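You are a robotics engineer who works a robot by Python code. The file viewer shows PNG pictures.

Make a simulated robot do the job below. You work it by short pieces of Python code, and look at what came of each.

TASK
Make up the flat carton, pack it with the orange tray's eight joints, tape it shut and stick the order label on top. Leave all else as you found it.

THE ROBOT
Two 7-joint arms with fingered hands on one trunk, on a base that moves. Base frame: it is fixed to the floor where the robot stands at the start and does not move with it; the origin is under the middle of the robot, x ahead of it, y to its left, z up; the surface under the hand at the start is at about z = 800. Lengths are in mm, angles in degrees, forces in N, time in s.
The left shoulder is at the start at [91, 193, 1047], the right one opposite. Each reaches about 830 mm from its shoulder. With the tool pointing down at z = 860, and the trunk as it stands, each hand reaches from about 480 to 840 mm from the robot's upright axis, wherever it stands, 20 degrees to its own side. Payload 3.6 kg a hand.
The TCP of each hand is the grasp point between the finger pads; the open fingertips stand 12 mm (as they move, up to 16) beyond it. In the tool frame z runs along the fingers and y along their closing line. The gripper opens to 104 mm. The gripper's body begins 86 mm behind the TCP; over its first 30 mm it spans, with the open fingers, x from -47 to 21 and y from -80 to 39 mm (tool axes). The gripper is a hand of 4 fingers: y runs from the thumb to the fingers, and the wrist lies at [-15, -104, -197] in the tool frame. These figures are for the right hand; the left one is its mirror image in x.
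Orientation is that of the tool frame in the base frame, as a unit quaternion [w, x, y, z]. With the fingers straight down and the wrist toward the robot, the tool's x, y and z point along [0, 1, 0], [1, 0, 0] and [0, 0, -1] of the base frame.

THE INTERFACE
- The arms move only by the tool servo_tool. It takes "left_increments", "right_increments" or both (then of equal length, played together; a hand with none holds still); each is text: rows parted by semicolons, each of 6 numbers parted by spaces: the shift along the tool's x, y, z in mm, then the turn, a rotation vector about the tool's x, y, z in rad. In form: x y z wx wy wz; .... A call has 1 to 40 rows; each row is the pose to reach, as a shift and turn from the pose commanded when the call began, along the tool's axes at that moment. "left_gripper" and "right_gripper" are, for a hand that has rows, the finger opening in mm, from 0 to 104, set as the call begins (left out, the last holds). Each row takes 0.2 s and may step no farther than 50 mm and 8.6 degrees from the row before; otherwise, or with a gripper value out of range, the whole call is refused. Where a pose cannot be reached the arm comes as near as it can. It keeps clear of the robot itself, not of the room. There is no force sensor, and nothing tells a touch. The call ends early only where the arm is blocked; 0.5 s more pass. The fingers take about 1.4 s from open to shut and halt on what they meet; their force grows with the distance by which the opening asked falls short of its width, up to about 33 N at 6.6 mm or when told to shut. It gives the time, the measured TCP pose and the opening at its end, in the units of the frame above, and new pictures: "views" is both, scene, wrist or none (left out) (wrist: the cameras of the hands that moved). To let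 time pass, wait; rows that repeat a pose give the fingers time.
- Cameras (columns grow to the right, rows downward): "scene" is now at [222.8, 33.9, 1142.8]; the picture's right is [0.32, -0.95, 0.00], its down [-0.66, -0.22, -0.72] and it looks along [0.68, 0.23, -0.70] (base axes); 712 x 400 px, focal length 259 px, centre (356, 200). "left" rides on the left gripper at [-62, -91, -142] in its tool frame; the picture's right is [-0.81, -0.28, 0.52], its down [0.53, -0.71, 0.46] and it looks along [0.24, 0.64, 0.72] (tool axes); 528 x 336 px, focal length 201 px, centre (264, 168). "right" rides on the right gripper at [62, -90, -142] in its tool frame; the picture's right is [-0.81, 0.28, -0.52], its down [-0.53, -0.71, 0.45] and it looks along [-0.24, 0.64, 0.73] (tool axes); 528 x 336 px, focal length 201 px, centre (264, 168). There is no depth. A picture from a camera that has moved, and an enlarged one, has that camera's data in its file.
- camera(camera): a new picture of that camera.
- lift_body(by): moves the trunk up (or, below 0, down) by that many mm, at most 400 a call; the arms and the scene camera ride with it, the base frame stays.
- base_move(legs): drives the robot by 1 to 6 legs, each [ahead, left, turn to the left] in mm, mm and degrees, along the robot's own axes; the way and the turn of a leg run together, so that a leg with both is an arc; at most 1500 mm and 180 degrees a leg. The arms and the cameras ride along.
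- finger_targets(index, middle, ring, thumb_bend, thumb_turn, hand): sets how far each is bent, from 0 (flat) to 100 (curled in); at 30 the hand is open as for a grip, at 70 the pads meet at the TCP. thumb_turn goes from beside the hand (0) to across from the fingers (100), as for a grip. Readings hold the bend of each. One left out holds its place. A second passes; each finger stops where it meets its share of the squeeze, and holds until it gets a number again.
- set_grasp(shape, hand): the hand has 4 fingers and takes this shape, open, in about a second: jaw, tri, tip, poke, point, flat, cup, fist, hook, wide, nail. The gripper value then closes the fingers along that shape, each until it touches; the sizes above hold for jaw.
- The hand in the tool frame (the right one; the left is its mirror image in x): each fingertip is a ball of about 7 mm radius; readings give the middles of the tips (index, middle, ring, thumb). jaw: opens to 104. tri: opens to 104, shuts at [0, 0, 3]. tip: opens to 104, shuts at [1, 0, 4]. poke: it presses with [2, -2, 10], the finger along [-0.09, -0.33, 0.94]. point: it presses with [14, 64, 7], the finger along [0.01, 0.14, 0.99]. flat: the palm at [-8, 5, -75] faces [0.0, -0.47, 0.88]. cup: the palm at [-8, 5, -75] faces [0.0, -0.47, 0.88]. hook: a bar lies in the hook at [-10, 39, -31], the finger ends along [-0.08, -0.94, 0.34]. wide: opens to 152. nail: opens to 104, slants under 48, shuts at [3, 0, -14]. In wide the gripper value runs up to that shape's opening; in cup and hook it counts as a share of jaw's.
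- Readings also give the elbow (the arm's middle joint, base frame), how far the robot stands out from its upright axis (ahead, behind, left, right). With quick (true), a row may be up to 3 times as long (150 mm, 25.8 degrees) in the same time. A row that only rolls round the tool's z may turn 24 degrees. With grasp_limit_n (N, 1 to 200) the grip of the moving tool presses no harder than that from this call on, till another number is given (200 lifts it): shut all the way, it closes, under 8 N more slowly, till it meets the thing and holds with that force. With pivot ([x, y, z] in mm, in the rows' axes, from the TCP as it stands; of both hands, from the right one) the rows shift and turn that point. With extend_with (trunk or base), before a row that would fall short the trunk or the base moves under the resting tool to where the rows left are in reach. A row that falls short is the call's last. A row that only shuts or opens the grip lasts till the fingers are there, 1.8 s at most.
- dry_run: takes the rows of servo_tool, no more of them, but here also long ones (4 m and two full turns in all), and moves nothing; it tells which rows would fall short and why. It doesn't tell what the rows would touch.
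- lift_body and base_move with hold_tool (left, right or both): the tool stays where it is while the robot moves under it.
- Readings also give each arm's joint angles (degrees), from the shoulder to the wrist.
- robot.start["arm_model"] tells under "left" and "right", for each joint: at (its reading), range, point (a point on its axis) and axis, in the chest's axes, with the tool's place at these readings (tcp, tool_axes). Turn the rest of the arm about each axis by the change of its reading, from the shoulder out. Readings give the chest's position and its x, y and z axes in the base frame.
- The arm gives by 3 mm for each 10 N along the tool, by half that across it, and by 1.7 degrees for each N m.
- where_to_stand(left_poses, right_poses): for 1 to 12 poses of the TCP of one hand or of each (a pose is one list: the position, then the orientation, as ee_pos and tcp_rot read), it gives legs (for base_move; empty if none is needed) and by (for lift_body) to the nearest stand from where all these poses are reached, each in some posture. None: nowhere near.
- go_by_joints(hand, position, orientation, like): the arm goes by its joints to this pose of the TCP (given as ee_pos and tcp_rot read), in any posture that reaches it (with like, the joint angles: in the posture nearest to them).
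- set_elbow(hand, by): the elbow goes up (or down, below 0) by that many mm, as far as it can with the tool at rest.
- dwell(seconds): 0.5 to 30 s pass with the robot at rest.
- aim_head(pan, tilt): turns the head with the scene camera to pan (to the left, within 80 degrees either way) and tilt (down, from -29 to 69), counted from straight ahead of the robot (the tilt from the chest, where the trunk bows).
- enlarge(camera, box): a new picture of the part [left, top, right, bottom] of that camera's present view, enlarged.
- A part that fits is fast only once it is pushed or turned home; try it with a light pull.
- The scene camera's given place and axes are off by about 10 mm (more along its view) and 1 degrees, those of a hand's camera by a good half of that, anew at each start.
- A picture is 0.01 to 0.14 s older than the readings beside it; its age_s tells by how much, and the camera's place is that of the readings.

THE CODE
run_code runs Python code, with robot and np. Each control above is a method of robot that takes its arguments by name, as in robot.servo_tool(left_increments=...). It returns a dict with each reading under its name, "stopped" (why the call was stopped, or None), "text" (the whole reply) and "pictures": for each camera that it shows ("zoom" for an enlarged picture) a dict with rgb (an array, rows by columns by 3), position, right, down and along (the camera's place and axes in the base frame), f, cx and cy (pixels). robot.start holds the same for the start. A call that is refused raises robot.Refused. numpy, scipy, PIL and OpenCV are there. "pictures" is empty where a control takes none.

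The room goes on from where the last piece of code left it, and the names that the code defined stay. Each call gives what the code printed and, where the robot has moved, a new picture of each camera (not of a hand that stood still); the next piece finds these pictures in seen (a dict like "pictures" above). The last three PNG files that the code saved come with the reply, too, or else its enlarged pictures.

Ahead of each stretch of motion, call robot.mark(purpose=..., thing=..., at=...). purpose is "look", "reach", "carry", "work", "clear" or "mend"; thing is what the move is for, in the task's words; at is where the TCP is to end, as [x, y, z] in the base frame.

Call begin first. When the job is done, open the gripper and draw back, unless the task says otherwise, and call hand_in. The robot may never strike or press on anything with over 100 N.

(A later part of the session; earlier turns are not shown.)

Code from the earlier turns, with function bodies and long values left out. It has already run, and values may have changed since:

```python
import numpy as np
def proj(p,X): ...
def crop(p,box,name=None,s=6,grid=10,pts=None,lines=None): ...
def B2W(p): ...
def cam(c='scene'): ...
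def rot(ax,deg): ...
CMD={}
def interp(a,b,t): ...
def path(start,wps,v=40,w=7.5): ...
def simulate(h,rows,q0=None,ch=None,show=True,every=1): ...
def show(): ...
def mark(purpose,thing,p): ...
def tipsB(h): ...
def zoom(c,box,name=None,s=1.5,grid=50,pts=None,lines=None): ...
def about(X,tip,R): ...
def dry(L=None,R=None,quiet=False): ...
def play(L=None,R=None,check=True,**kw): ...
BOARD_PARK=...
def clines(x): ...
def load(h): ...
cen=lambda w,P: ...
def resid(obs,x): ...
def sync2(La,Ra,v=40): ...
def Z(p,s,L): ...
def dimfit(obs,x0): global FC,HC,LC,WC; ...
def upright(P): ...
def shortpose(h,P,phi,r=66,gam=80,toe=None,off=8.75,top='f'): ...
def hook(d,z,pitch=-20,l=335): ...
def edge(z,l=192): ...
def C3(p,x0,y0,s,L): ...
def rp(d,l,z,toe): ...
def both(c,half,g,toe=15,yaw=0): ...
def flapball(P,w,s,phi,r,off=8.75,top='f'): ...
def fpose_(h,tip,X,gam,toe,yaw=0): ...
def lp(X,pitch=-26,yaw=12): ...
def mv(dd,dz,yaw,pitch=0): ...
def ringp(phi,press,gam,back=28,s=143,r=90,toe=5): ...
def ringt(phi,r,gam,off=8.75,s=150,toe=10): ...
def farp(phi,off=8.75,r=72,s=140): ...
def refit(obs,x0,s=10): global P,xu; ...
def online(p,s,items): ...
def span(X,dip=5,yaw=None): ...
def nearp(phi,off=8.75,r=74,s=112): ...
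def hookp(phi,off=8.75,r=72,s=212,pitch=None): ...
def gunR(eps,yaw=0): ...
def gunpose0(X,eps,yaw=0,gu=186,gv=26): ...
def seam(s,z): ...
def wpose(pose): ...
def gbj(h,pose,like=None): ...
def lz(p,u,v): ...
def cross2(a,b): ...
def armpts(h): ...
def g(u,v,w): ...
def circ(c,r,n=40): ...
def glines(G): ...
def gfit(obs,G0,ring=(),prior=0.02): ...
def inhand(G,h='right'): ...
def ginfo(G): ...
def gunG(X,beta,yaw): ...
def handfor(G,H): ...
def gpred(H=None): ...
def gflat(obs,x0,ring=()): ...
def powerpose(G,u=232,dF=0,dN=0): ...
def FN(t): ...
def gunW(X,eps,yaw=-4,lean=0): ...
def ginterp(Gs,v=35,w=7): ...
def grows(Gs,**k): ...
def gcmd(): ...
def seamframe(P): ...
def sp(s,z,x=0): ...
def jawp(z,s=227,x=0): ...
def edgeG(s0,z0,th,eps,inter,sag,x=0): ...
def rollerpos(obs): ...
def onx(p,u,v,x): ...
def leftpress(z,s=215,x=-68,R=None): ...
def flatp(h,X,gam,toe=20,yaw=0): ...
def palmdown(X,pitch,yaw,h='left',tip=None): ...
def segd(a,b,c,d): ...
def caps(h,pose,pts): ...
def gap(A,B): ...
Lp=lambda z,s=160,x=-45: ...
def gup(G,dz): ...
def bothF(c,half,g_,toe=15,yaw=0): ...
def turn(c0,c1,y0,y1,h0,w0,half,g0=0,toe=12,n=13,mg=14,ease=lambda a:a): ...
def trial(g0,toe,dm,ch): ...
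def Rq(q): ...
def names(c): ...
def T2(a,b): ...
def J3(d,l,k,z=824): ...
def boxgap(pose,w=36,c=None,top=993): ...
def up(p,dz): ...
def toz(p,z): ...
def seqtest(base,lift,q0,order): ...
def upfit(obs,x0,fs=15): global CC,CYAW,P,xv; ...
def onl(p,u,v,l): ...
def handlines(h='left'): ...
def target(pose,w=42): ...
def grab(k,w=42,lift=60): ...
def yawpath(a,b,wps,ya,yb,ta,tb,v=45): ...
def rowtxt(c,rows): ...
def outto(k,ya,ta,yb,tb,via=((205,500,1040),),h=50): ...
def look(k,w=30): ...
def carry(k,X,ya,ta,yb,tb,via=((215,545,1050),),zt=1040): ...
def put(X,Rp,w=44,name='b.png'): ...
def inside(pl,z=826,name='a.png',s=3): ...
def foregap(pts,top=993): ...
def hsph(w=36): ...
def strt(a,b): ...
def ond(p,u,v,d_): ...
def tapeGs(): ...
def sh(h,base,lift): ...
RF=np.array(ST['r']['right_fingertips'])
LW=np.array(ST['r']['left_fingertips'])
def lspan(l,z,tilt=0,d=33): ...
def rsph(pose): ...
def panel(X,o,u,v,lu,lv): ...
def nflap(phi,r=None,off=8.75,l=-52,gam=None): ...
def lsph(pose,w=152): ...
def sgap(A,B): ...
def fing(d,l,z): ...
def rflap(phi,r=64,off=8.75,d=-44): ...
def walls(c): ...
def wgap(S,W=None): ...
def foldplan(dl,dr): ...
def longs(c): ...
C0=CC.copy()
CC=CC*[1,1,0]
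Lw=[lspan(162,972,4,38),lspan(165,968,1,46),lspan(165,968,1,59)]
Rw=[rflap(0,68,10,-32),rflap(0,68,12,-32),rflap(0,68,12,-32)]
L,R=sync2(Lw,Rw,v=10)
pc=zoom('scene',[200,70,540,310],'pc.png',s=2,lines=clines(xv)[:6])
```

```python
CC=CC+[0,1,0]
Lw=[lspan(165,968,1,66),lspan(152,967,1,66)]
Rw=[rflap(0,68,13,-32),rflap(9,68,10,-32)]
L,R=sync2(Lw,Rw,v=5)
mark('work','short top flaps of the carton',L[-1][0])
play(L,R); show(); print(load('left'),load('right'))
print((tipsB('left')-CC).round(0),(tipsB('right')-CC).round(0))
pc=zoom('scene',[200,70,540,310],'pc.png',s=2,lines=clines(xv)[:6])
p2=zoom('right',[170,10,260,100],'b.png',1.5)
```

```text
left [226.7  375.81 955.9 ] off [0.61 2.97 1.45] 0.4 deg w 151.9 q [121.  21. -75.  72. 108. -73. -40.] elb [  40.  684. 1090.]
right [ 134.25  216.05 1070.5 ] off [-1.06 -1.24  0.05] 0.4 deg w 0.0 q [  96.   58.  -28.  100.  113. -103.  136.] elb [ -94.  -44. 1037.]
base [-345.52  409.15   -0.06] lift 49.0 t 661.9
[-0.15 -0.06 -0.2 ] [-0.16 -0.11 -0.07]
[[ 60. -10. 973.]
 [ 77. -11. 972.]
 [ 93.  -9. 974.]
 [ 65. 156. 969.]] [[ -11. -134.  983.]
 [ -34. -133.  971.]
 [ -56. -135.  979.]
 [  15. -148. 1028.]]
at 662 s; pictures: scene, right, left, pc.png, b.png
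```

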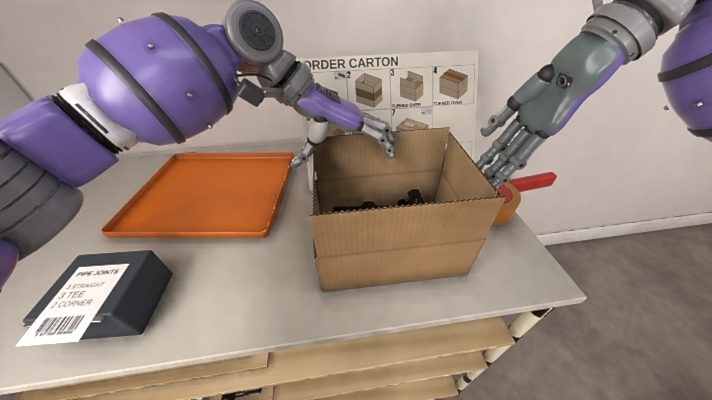

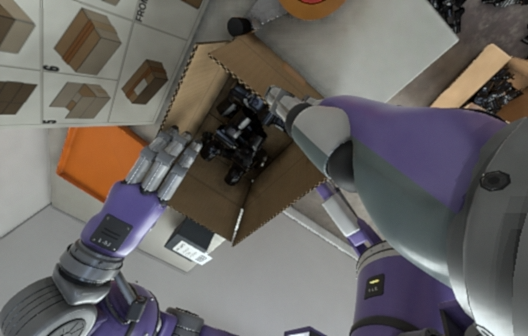

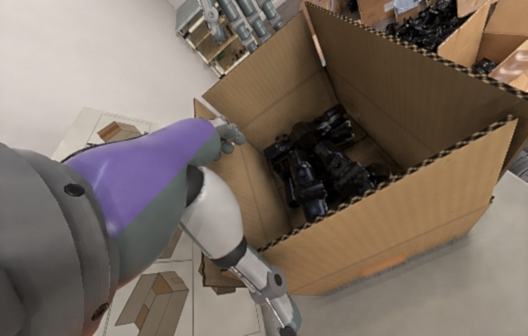

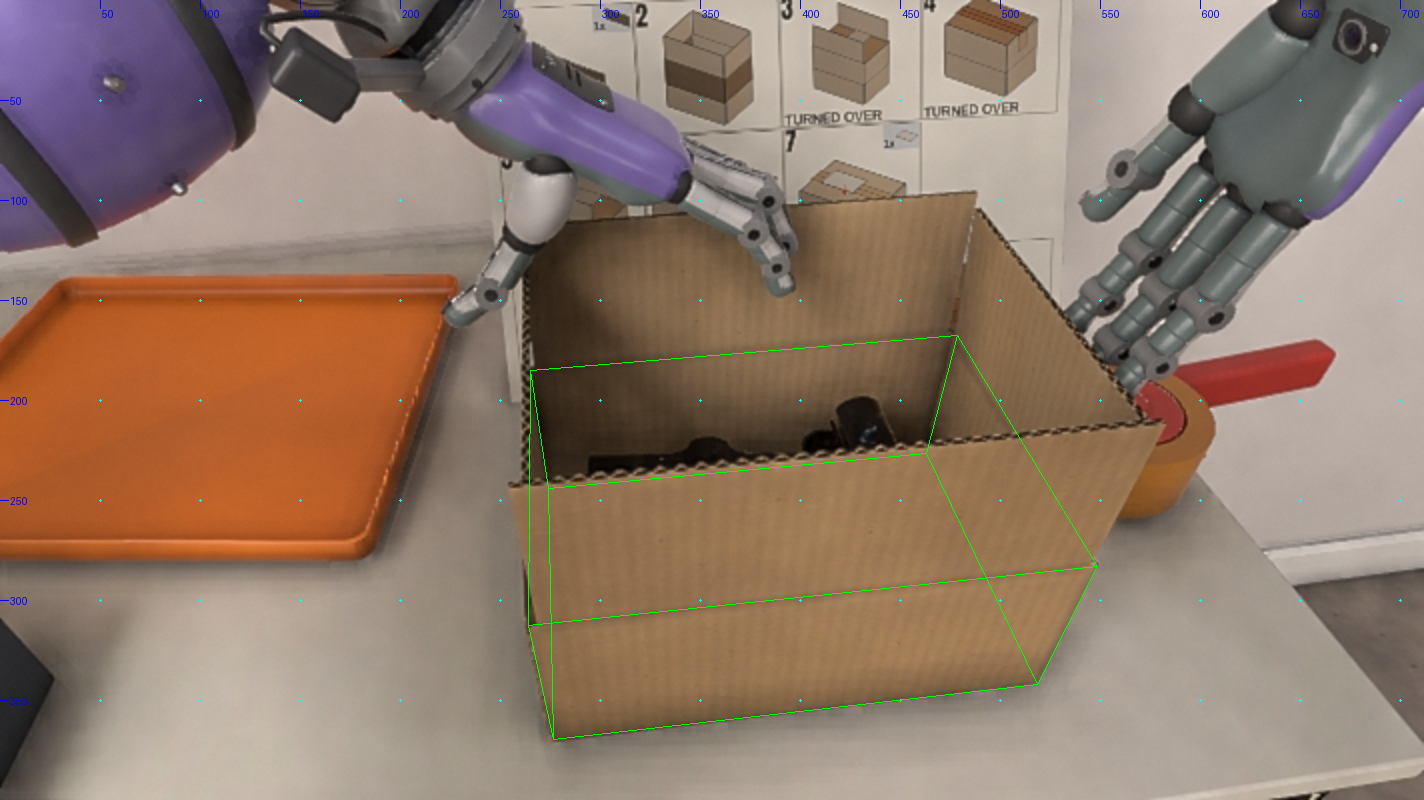

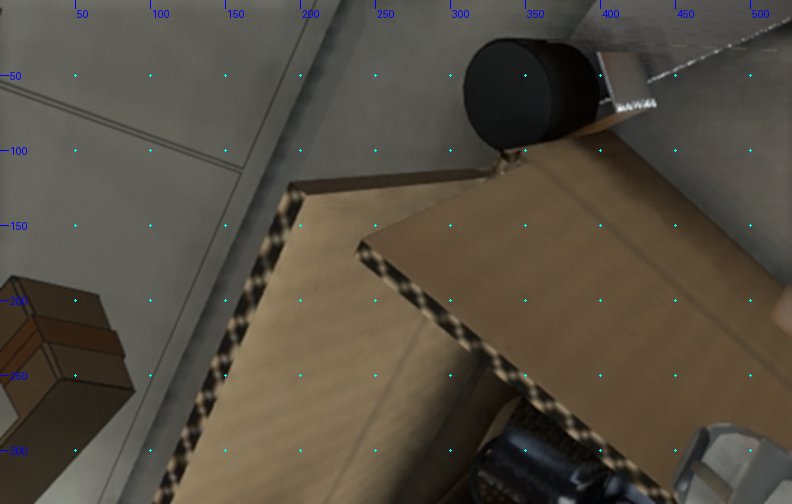

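```python
Lw=[lspan(138,966,3,56),lspan(117,962,5,42),lspan(100,953,5,35),lspan(86,938,3,34),lspan(83,925,1,34),lspan(83,916,0,34),lspan(83,911,0,34)]
Rw=[rflap(a,68,8.75,-32) for a in (22,44,63,77,87,94,96)]
print([sgap(lsph(a),rsph(b)) for a,b in zip(Lw,Rw)],[wgap(lsph(a),longs(CC)) for a in Lw])
L,R=sync2(Lw,Rw,v=14); print(len(L))
mark('work','short top flaps of the carton',L[-1][0])
play(L,R); show(); print(load('left'),load('right'))
print((tipsB('left')-CC).round(0),(tipsB('right')-CC).round(0))
pc=zoom('scene',[200,70,540,310],'pc.png',s=2,lines=clines(xv)[:6])
```

```text
[91, 48, 26, 13, 10, 11, 13] [np.float64(-3.0), np.float64(10.0), np.float64(16.0), np.float64(14.1), np.float64(10.9), np.float64(8.2), np.float64(8.0)]
12
left [194.54 303.97 899.4 ] off [ 0.44 -0.11  2.4 ] 0.6 deg w 151.4 q [118.  14. -81.  76. 101. -65. -31.] elb [  50.  644. 1071.]
right [ 135.05  288.82 1001.1 ] off [-0.33 -0.38 -0.35] 0.2 deg w 0.0 q [ 90.  53. -34. 110. 104. -93. 142.] elb [ -78.  -26. 1002.]
base [-345.52  409.15   -0.06] lift 49.0 t 664.8
[ 0.36 -0.07 -0.07] [-0.04 -0.01 -0.14]
[[ 27. -83. 913.]
 [ 45. -83. 913.]
 [ 61. -83. 916.]
 [ 33.  84. 916.]] [[-11. -65. 915.]
 [-33. -57. 907.]
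 [-55. -65. 912.]
 [ 15. -77. 960.]]
at 665 s; pictures: scene, right, left, pc.png
```

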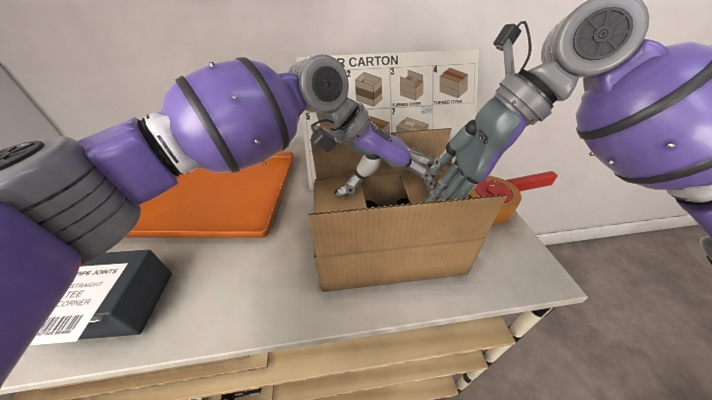

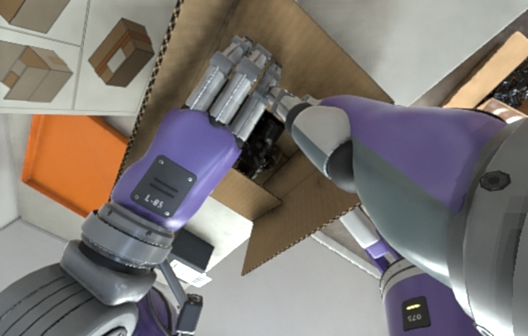

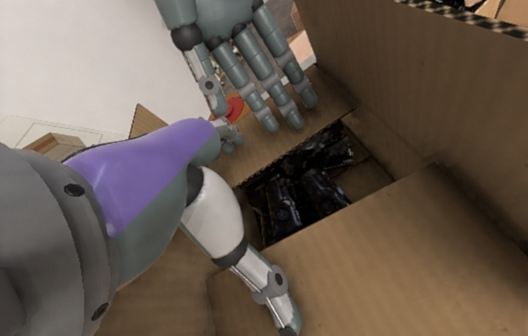

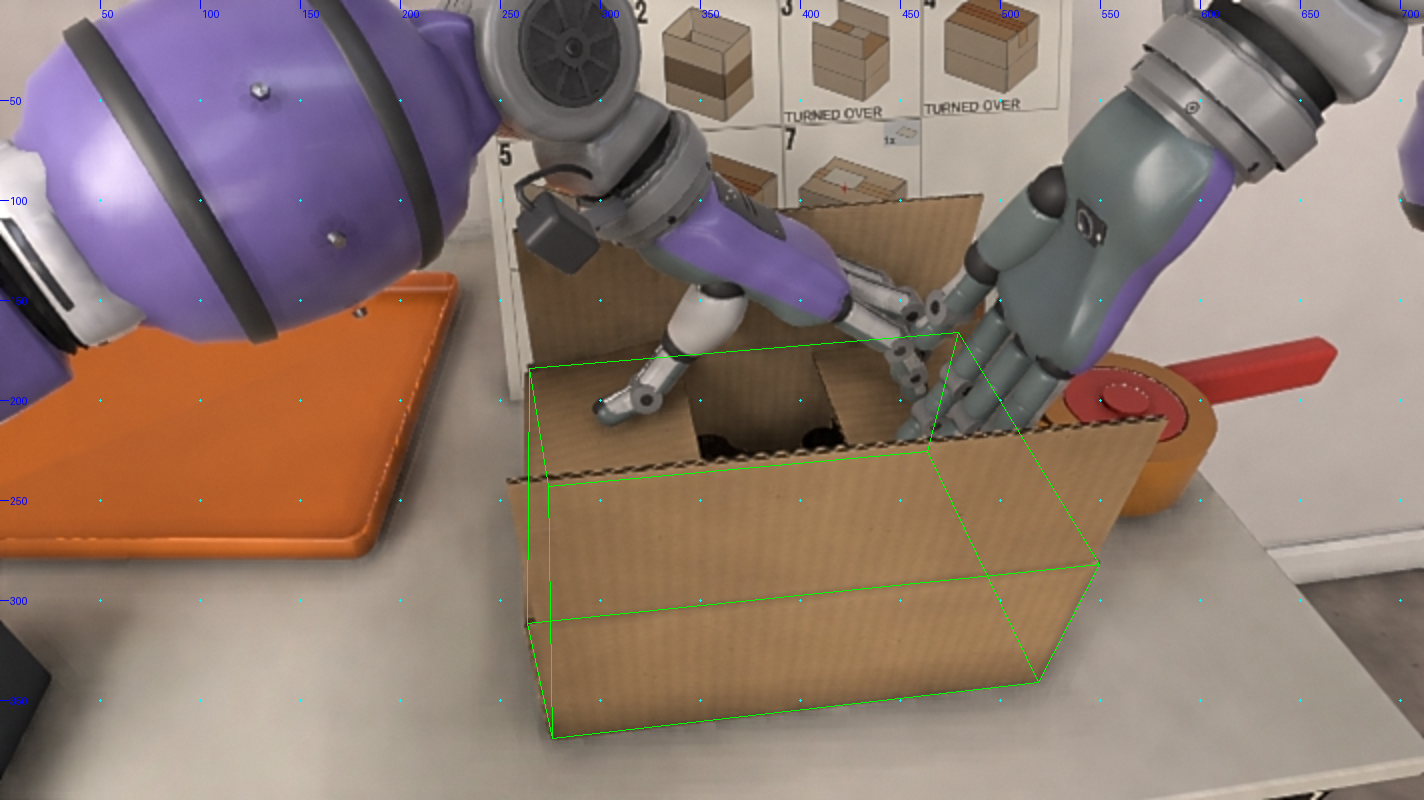

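```python
def shift(p,v): return (p[0]+np.array(v,float),p[1])
a=CMD['right']; n0=nflap(0,68,24)
print('n0 tips',(n0[0]+RF@n0[1].T-CC).round(0))
mid=interp(a,n0,0.5)
Rw=[shift(a,[-5,-45,25]),about(CC+[-60,-165,950],RF[0],interp(a,n0,0.4)[1]),about(CC+[-112,-160,965],RF[0],interp(a,n0,0.8)[1]),about(CC+[-122,-115,972],RF[0],n0[1]),n0]
R=path(a,Rw,v=35)
sim=simulate('right',R,show=False)
for p_,s_ in zip(R,sim):
    print((p_[0]+p_[1]@RF[0]-CC).round(0),'wall',wgap(rsph(p_),longs(CC)),'L',sgap(lsph(CMD['left']),rsph(p_)),'q',s_[0].round(0),'err %.0f'%s_[1],'elb',s_[3][3].round(0))
F=[nflap(x) for x in (0,15,30,45,60,75,85,92)]
sim=simulate('right',F,q0=sim[-1][0],show=False)
for p_,s_ in zip(F,sim):
    print((p_[0]+RF@p_[1].T-CC).round(0).tolist(),'L',sgap(lsph(CMD['left']),rsph(p_)),'q',s_[0].round(0),'err %.0f'%s_[1])
dry(None,R+path(R[-1],F,v=14))
```

```text
n0 tips [[-114.  -52.  972.]
 [-133.  -48.  956.]
 [-158.  -52.  959.]
 [ -99.  -73. 1019.]]
[-13. -86. 928.] wall 19.2 L 28 q [ 90.  55. -32. 109. 107. -95. 140.] err 0 elb [ -88.  -34. 1011.]
[ -15. -109.  940.] wall 16.7 L 43 q [ 91.  58. -30. 107. 109. -97. 138.] err 0 elb [ -96.  -42. 1019.]
[ -30. -128.  943.] wall 3.7 L 64 q [ 86.  64. -26. 110. 113. -95. 134.] err 0 elb [-127.  -60. 1023.]
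[ -45. -146.  947.] wall 7.8 L 87 q [ 80.  71. -21. 112. 118. -91. 129.] err 0 elb [-161.  -77. 1034.]
[ -60. -165.  950.] wall 24.1 L 111 q [ 70.  80. -15. 113. 124. -86. 121.] err 0 elb [-201.  -92. 1058.]
[ -86. -163.  957.] wall 23.5 L 131 q [ 59. 104. -19. 119. 144. -67. 101.] err 0 elb [-266.  -91. 1164.]
[-112. -160.  965.] wall 28.0 L 153 q [ 72. 112. -34. 125. 152. -63.  92.] err 0 elb [-306.  -82. 1186.]
[-117. -138.  968.] wall 18.8 L 149 q [ 73. 112. -35. 129. 153. -59.  93.] err 0 elb [-310.  -81. 1187.]
[-122. -115.  972.] wall 21.5 L 145 q [ 74. 113. -35. 133. 153. -55.  94.] err 0 elb [-313.  -80. 1188.]
[-118.  -84.  972.] wall 18.8 L 134 q [ 68. 109. -26. 136. 149. -51. 103.] err 0 elb [-291.  -86. 1180.]
[-114.  -52.  972.] wall 14.8 L 117 q [ 56. 103. -10. 139. 141. -48. 115.] err 0 elb [-261.  -91. 1165.]
[[-99.0, -52.0, 970.0], [-117.0, -48.0, 954.0], [-143.0, -52.0, 957.0], [-83.0, -73.0, 1017.0]] L 103 q [ 44. 101.   1. 136. 138. -49. 116.] err 0
[[-81.0, -52.0, 971.0], [-100.0, -48.0, 955.0], [-125.0, -52.0, 958.0], [-65.0, -73.0, 1017.0]] L 87 q [ 28. 103.  15. 132. 141. -48. 114.] err 0
[[-64.0, -52.0, 967.0], [-83.0, -48.0, 951.0], [-108.0, -52.0, 955.0], [-47.0, -73.0, 1013.0]] L 72 q [ 20. 108.  20. 128. 146. -46. 109.] err 0
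[[-48.0, -52.0, 958.0], [-68.0, -48.0, 943.0], [-93.0, -52.0, 947.0], [-31.0, -73.0, 1004.0]] L 58 q [ 13. 111.  23. 125. 149. -45. 105.] err 0
[[-36.0, -52.0, 949.0], [-55.0, -48.0, 934.0], [-80.0, -52.0, 939.0], [-17.0, -73.0, 995.0]] L 47 q [  8. 113.  26. 122. 152. -45. 102.] err 0
[[-25.0, -52.0, 939.0], [-45.0, -48.0, 925.0], [-70.0, -52.0, 930.0], [-6.0, -73.0, 985.0]] L 36 q [  3. 115.  28. 119. 154. -44.  99.] err 0
[[-19.0, -52.0, 931.0], [-39.0, -48.0, 917.0], [-64.0, -52.0, 923.0], [1.0, -73.0, 977.0]] L 30 q [  0. 117.  29. 117. 155. -44.  98.] err 0
[[-15.0, -52.0, 925.0], [-35.0, -48.0, 911.0], [-60.0, -52.0, 916.0], [5.0, -73.0, 970.0]] L 24 q [ -2. 117.  29. 117. 155. -44.  97.] err 0
every row is in reach
at 665 s; pictures: scene
```

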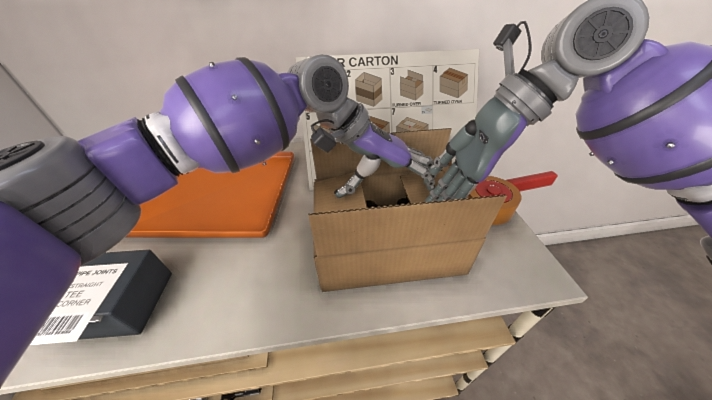

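```python
Rw=[shift(a,[0,-55,25]),about(CC+[-55,-172,950],RF[0],interp(a,n0,0.35)[1]),about(CC+[-112,-162,965],RF[0],interp(a,n0,0.8)[1]),about(CC+[-122,-115,972],RF[0],n0[1]),n0]
R=path(a,Rw,v=35); print([wgap(rsph(p_),longs(CC)) for p_ in R])
mark('reach','near long top flap of the carton',n0[0])
play(None,R); show()
F=[nflap(x) for x in (0,15,30,45,60,75,85,90)]
mark('work','near long top flap of the carton',F[-1][0])
play(None,path(CMD['right'],F,v=16)); show(); print(load('left'),load('right'))
print((tipsB('left')-CC).round(0),(tipsB('right')-CC).round(0))
pc=zoom('scene',[200,70,540,310],'pc.png',s=2,lines=clines(xv)[:6])
```

```text
[np.float64(21.7), np.float64(21.7), np.float64(11.1), np.float64(16.1), np.float64(32.3), np.float64(27.1), np.float64(29.6), np.float64(19.1), np.float64(21.5), np.float64(18.8), np.float64(14.8)]
left [194.87 303.34 901.4 ] off [ 0.78 -0.73  4.4 ] 0.6 deg w 151.8 q [118.  14. -80.  77. 101. -64. -31.] elb [  46.  649. 1068.]
right [   5.79  282.67 1057.7 ] off [-3.1  -0.16 -1.85] 0.2 deg w 0.0 q [ 59. 102. -13. 139. 139. -49. 116.] elb [-264.  -92. 1157.]
base [-345.52  409.15   -0.06] lift 49.0 t 667.6
left [195.78 303.46 901.2 ] off [ 1.69 -0.62  4.2 ] 0.7 deg w 151.8 q [117.  14. -80.  76. 101. -64. -32.] elb [  47.  646. 1068.]
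right [ 111.34  282.94 1024.5 ] off [-4.91  0.11  6.75] 2.6 deg w 96.1 q [ -3. 115.  35. 117. 148. -47. 105.] elb [-156.  -63. 1197.]
base [-345.52  409.15   -0.06] lift 49.0 t 670.5
[-0.3  -0.26  0.06] [-1.32  0.76 -0.31]
[[ 29. -82. 918.]
 [ 46. -83. 915.]
 [ 63. -83. 920.]
 [ 33.  83. 916.]] [[-34. -53. 937.]
 [-46. -51. 920.]
 [-67. -56. 926.]
 [  6. -73. 985.]]
at 671 s; pictures: scene, right, pc.png
```

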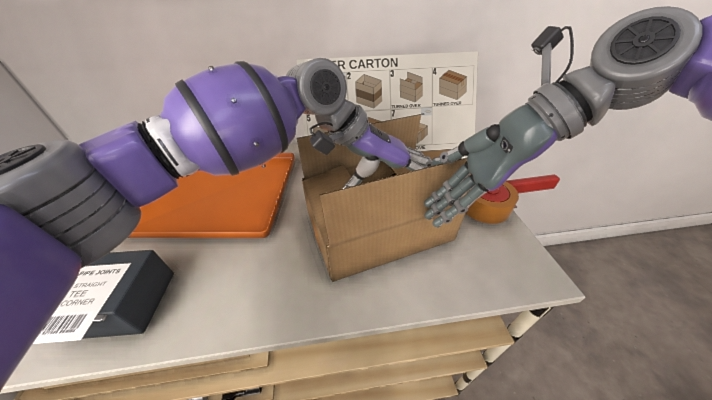

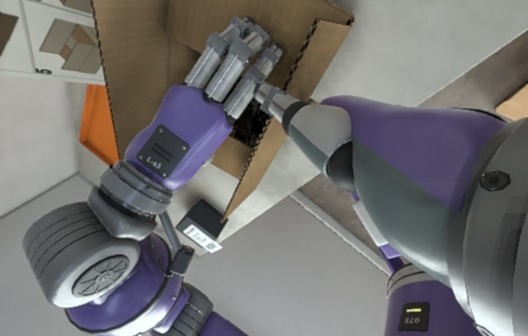

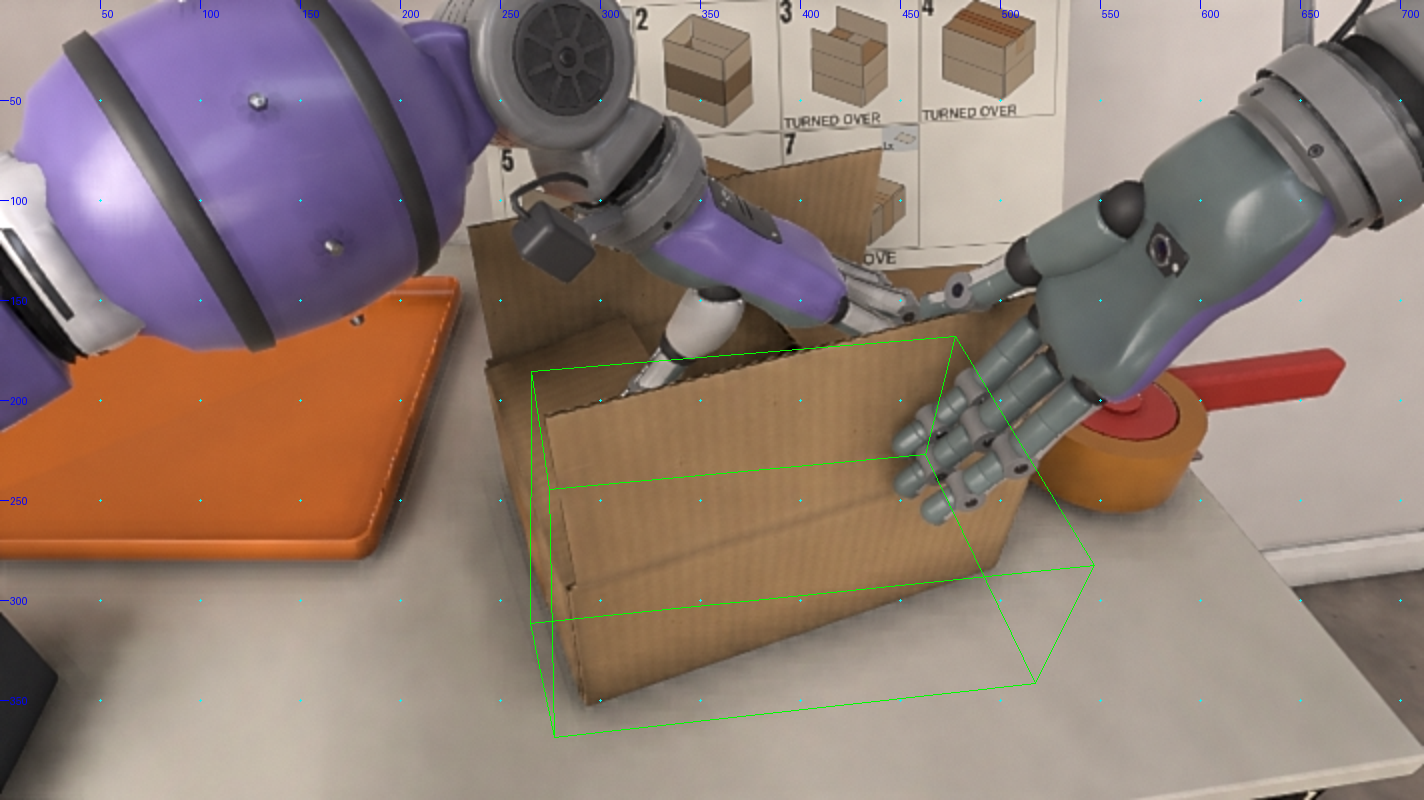

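```python
C0=CC.copy(); xv0=xv.copy()
upfit(Z(pc,2,[('Af',570,586),('Ar',586,705),('Dr',994,568),('Bf',487,366),('CBfB',469,226),('CBfC',880,148),('ADfA',546,416)]),xv+np.r_[25,0,0,np.zeros(12)],fs=25)
print(CC-C0, xv)
pc2=zoom('scene',[270,90,480,300],'pc.png',s=2,lines=clines(xv)[:6])
pl=cam('left'); crop(pl,(0,0,528,336),'l.png',2,50)
pr=cam('right'); crop(pr,(0,0,528,336),'r.png',2,50)
print(BOARD_PARK)
```

```text
pos [ 91.31 417.51 905.33] rot [-9.5  89.79  9.68] theta 90.1 front [12.  0. -2. -0.] rear [90. 90. 90. 90.] res mm 1.4
[]
{'Af': array([ 91., 418., 905.]), 'Bf': array([267., 456., 905.]), 'Cf': array([322., 202., 904.]), 'Df': array([146., 163., 905.])} [206.8 309.6 904.8] 12.2
[ 45.86   5.63 904.8 ] [ 91.31 417.51 905.33  -9.5   89.79   9.68  90.07  11.86   0.01  -1.8   -0.35  90.    90.    90.    90.  ]
[ 486.91  235.75 1064.16   -1.74   29.87    0.37]
at 671 s; pictures: pc.png, l.png, r.png
```

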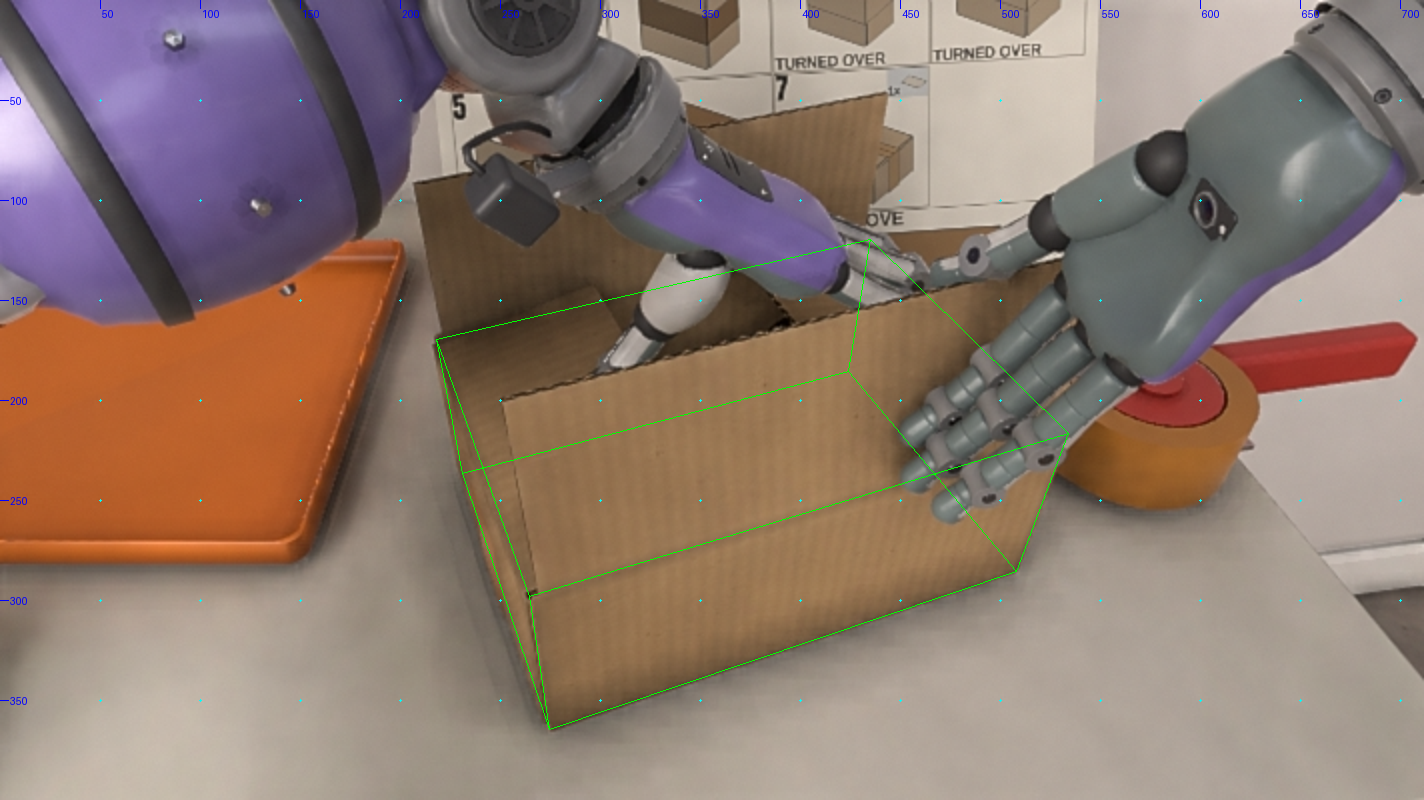

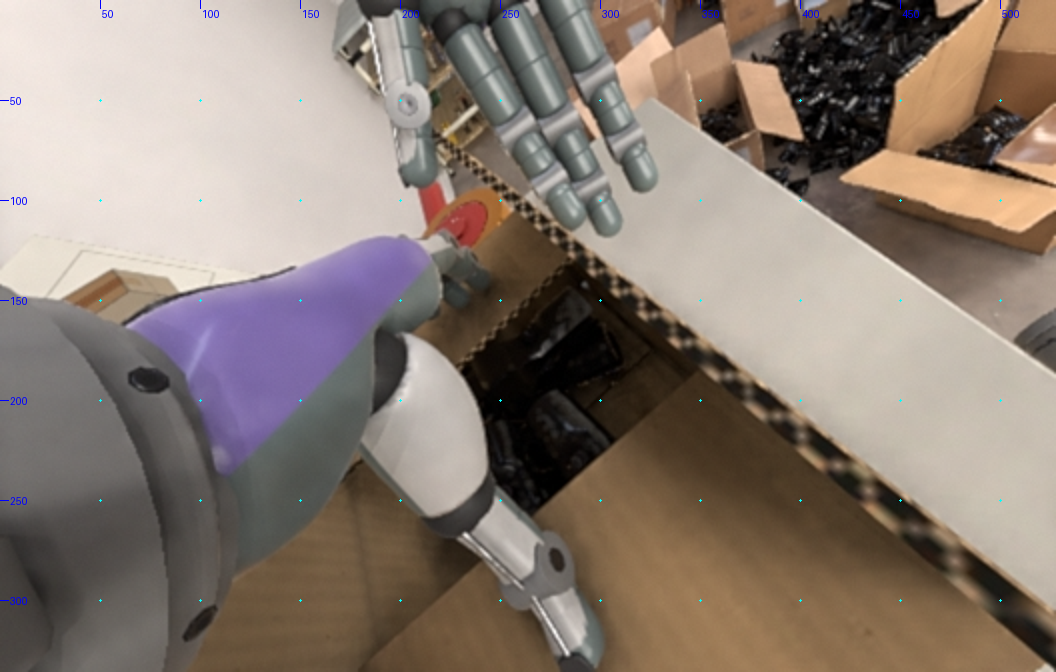

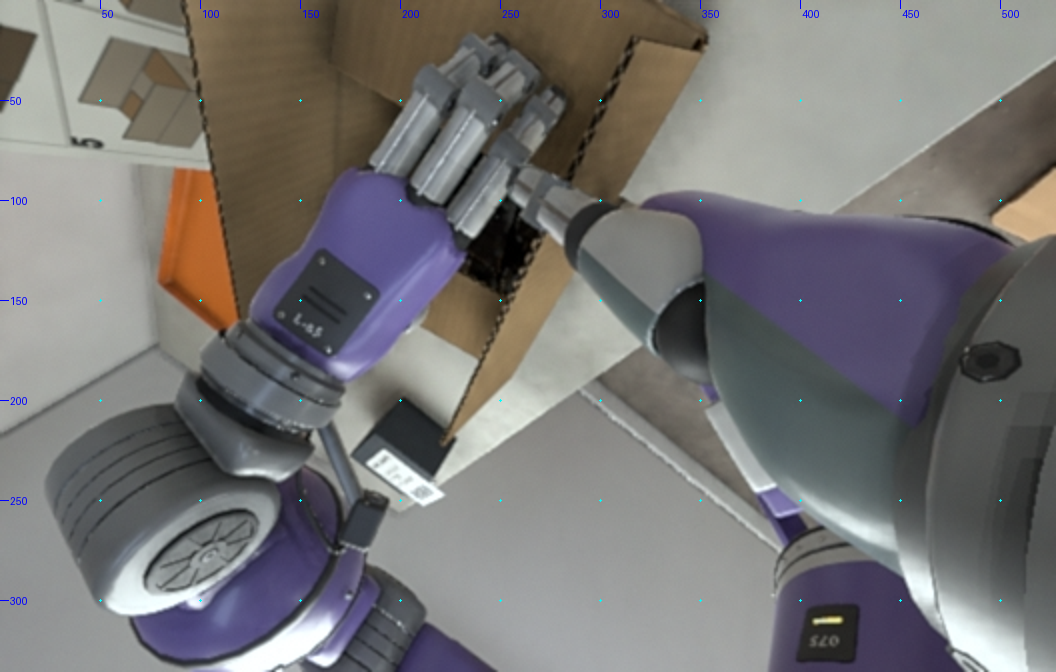

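```python
CC=CC*[1,1,0]
def cf(pose):
    Rz=rot([0,0,1],CYAW); return CC+Rz@(pose[0]-CC),Rz@pose[1]
def cl(X): return (np.array(X)-CC)@rot([0,0,1],CYAW)
print('left tips',cl(tipsB('left')).round(0).tolist()); print('right tips',cl(tipsB('right')).round(0).tolist())
def flapang(p,uv,side,dd,zh=903):
    best=[]
    for a in np.arange(50,110,0.5):
        X=CC+rot([0,0,1],CYAW)@np.array([dd,side*(130-90*np.sin(np.radians(a))),zh+90*np.cos(np.radians(a))])
        u=np.array(proj(p,B2W(X)))[:2]; best.append((np.linalg.norm(u-uv).round(1),a))
    return min(best)
print('left far',flapang(pc2,np.array([595,288])/2,1,86.5))
print('left near',flapang(pl,np.array([700,372])/2,1,-86.5))
print('right near',flapang(pl,np.array([572,262])/2,-1,-86.5))
print('right far',flapang(pr,np.array([330,60])/2,-1,86.5))
```

```text
left tips [[-35.0, -83.0, 918.0], [-19.0, -87.0, 915.0], [-2.0, -90.0, 920.0], [4.0, 79.0, 916.0]]
right tips [[-90.0, -40.0, 937.0], [-102.0, -36.0, 920.0], [-124.0, -37.0, 926.0], [-56.0, -69.0, 985.0]]
left far (np.float64(1.3), np.float64(81.0))
left near (np.float64(14.0), np.float64(89.0))
right near (np.float64(10.8), np.float64(85.0))
right far (np.float64(4.7), np.float64(80.0))
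at 671 s; pictures: none, as the robot has not moved
```

```python
Lw=[shift(CMD['left'],[3,0,14]),cf(lspan(83,938,0,14)),cf(lspan(83,936,0,30)),cf(lspan(83,915,0,34)),cf(lspan(83,898,0,34))]
Rw=[cf(nflap(0,44,10)),cf(nflap(0,58,20)),cf(nflap(0,68,20)),cf(nflap(0,68,20)),cf(nflap(0,68,16))]
print([cl(x[0]+x[1]@RF[0]).round(0).tolist() for x in [CMD['right']]+Rw])
L,R=sync2(Lw,Rw,v=18); print(len(L),min(sgap(lsph(a),rsph(b)) for a,b in zip(L,R)))
mark('mend','short top flaps of the carton, not flat enough',L[-1][0])
play(L,R); show(); print(load('left'),load('right'))
print('left tips',cl(tipsB('left')).round(0).tolist()); print('right tips',cl(tipsB('right')).round(0).tolist())
pc=zoom('scene',[270,90,480,300],'pc.png',s=2,lines=clines(xv)[:6])
```

```text
[[-73.0, -43.0, 927.0], [-100.0, -52.0, 948.0], [-110.0, -52.0, 962.0], [-110.0, -52.0, 972.0], [-110.0, -52.0, 972.0], [-106.0, -52.0, 972.0]]
9 35
left [239.68 315.86 891.4 ] off [ 0.5  -0.87  7.4 ] 0.5 deg w 151.2 q [116.  14. -80.  70.  96. -61. -25.] elb [  47.  641. 1062.]
right [  68.22  257.75 1059.  ] off [-2.26 -0.73 -0.55] 0.3 deg w 0.0 q [  1. 106.  38. 116. 149. -61.  93.] elb [-187.  -79. 1166.]
base [-345.52  409.15   -0.06] lift 49.0 t 673.0
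[-0.24 -0.14 -0.06] [-0.13 -0.09  0.06]
left tips [[27.0, -84.0, 907.0], [44.0, -84.0, 905.0], [61.0, -83.0, 910.0], [34.0, 84.0, 908.0]]
right tips [[-109.0, -54.0, 971.0], [-129.0, -48.0, 955.0], [-151.0, -53.0, 958.0], [-92.0, -73.0, 1020.0]]
at 673 s; pictures: scene, right, left, pc.png
```

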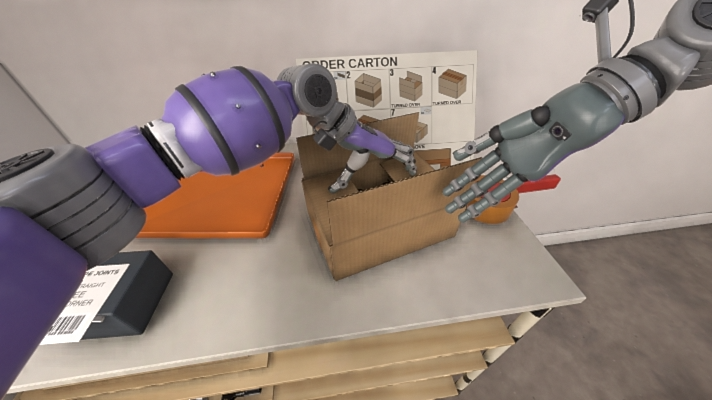

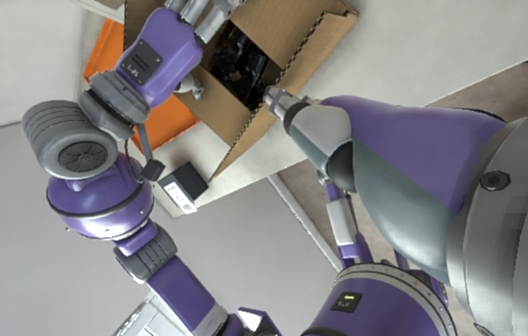

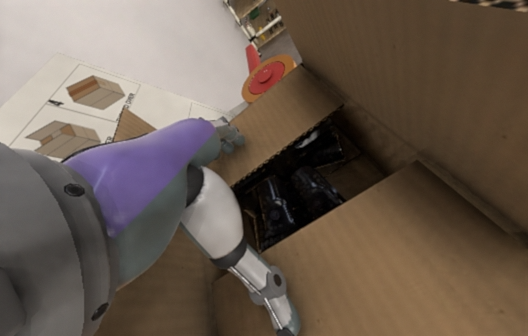

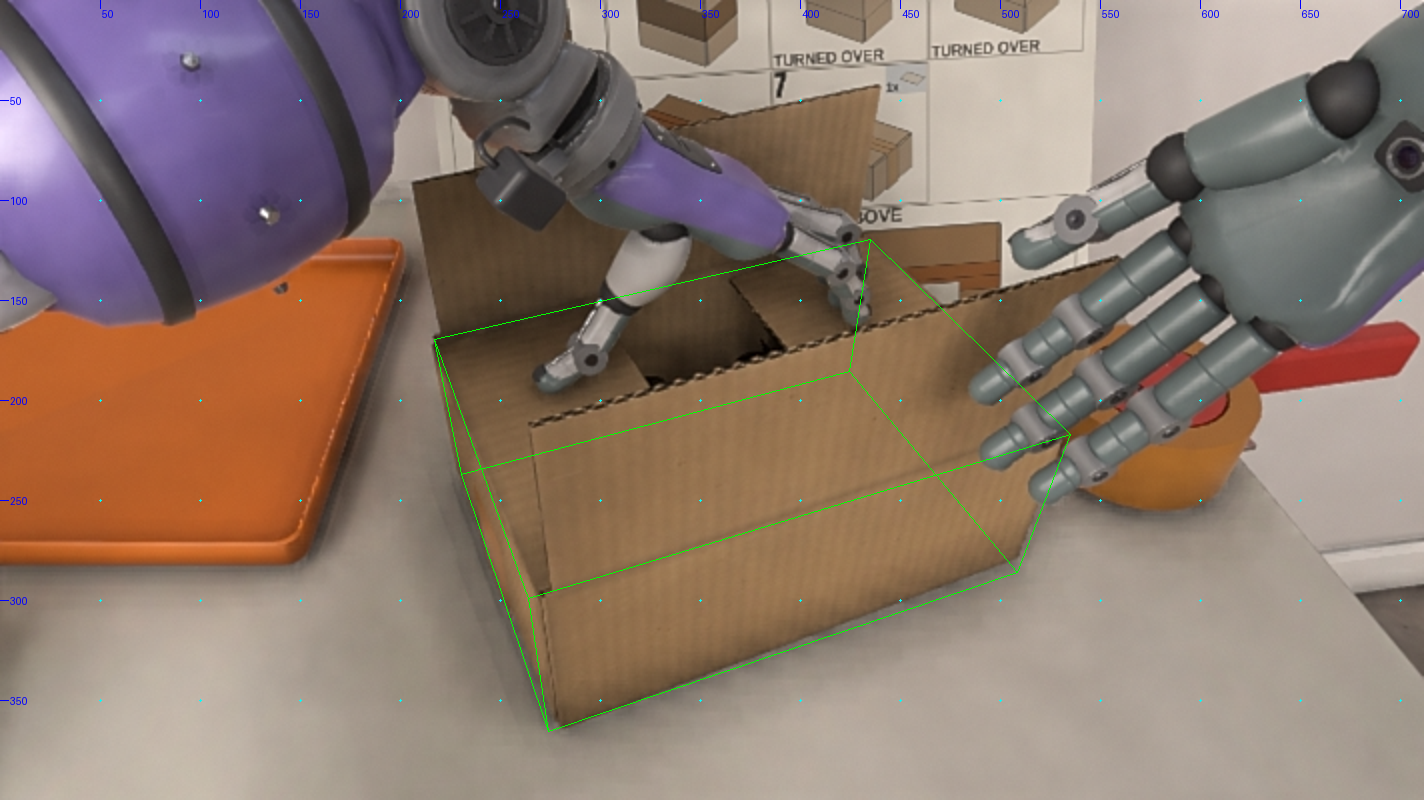

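```python
upfit(Z(pc,2,[('Af',540,595),('Ar',557,722),('Dr',1018,557),('Bf',434,341),('CBfB',413,183),('CBfC',879,86),('ADfA',530,424),('ADfD',1120,256)]),xv,fs=25)
CC=CC*[1,1,0]
print('right far',flapang(pc,np.array([731,281])/2,-1,86.5))
pl=cam('left'); crop(pl,(200,40,528,336),'l.png',3,50)
pr=zoom('right',[170,0,380,190],'r.png',2)
print('left near',flapang(pl,np.array([418,160]),1,-86.5),'right near',flapang(pl,np.array([342,103]),-1,-86.5))
print('left tips',cl(tipsB('left')).round(0).tolist()); print('right tips',cl(tipsB('right')).round(0).tolist())
```

```text
pos [ 93.71 412.19 905.  ] rot [-10.93  89.59  10.89] theta 90.2 front [ 1.  0. -0. -0.] rear [90. 90. 90. 90.] res mm 1.7
[]
{'Af': array([ 94., 412., 905.]), 'Bf': array([268., 456., 905.]), 'Cf': array([331., 204., 905.]), 'Df': array([156., 160., 905.])} [212.2 307.9 904.9] 13.9
right far (np.float64(0.6), np.float64(94.5))
left near (np.float64(5.0), np.float64(95.0)) right near (np.float64(6.2), np.float64(96.5))
left tips [[19.0, -82.0, 907.0], [37.0, -82.0, 905.0], [54.0, -82.0, 910.0], [31.0, 85.0, 908.0]]
right tips [[-115.0, -48.0, 971.0], [-135.0, -41.0, 955.0], [-157.0, -46.0, 958.0], [-99.0, -67.0, 1020.0]]
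at 673 s; pictures: l.png, r.png
```

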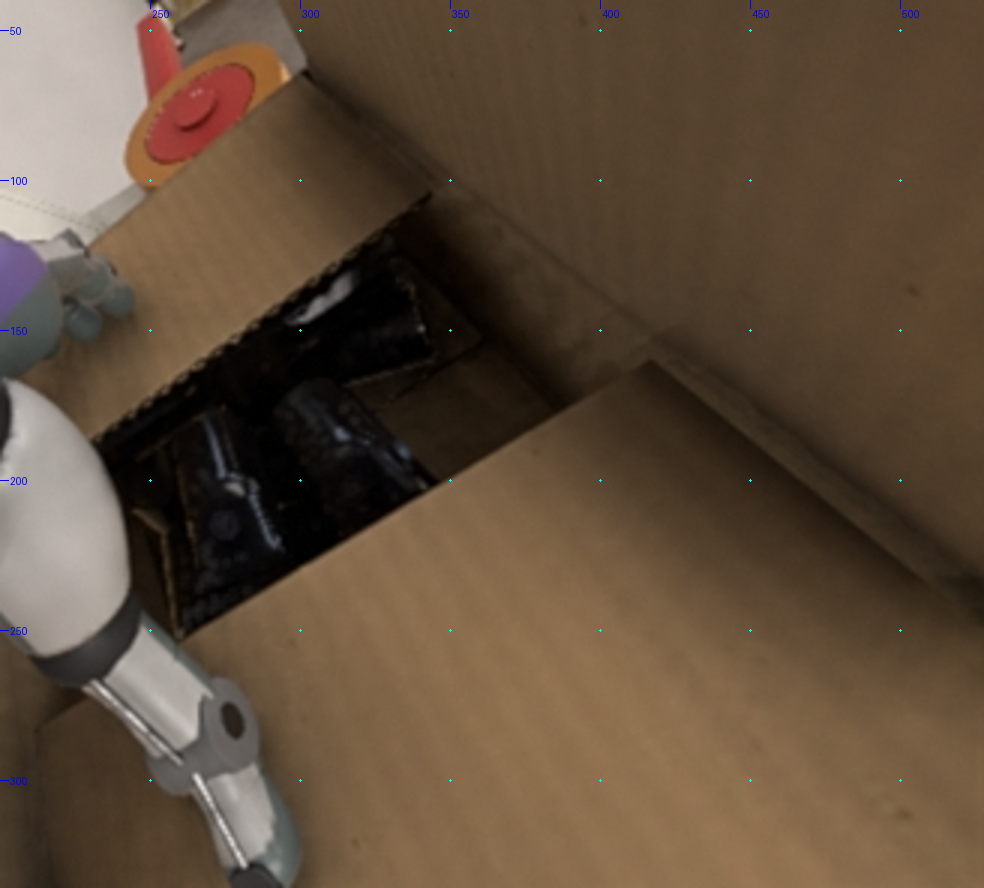

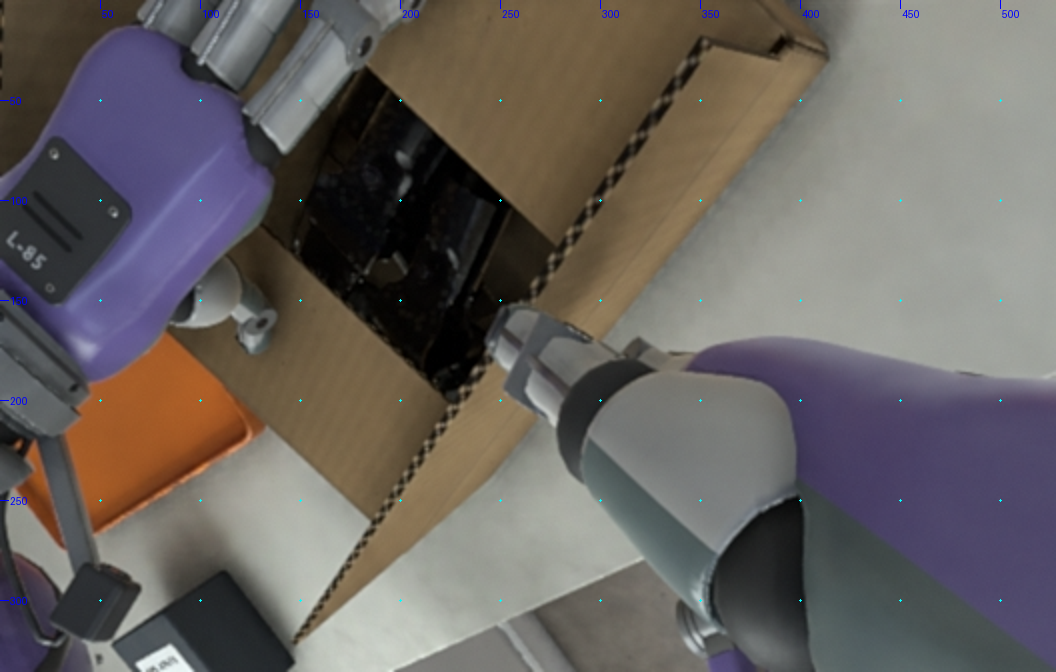

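```python
F=[cf(nflap(x,l=-45)) for x in (0,15,30)]
mark('work','near long top flap of the carton',F[-1][0])
play(None,path(CMD['right'],F,v=12)); show(); print(load('left'),load('right'))
print('left tips',cl(tipsB('left')).round(0).tolist()); print('right tips',cl(tipsB('right')).round(0).tolist())
pc=zoom('scene',[270,90,480,300],'pc.png',s=2,lines=clines(xv)[:6])
```

```text
left [239.58 315.83 891.  ] off [ 0.4 -0.9  7. ] 0.5 deg w 151.2 q [117.  14. -82.  70.  97. -60. -25.] elb [  49.  646. 1066.]
right [ 115.71  269.63 1056.1 ] off [-3.88 -0.82  0.71] 1.4 deg w 96.2 q [-11. 117.  45. 104. 156. -63.  88.] elb [-134.  -52. 1196.]
base [-345.52  409.15   -0.06] lift 49.0 t 674.8
[-0.14 -0.25 -0.06] [-0.35  0.71 -0.07]
left tips [[19.0, -82.0, 906.0], [37.0, -82.0, 906.0], [53.0, -82.0, 909.0], [32.0, 85.0, 906.0]]
right tips [[-79.0, -45.0, 966.0], [-92.0, -41.0, 952.0], [-114.0, -46.0, 955.0], [-51.0, -66.0, 1014.0]]
at 675 s; pictures: scene, right, pc.png
```

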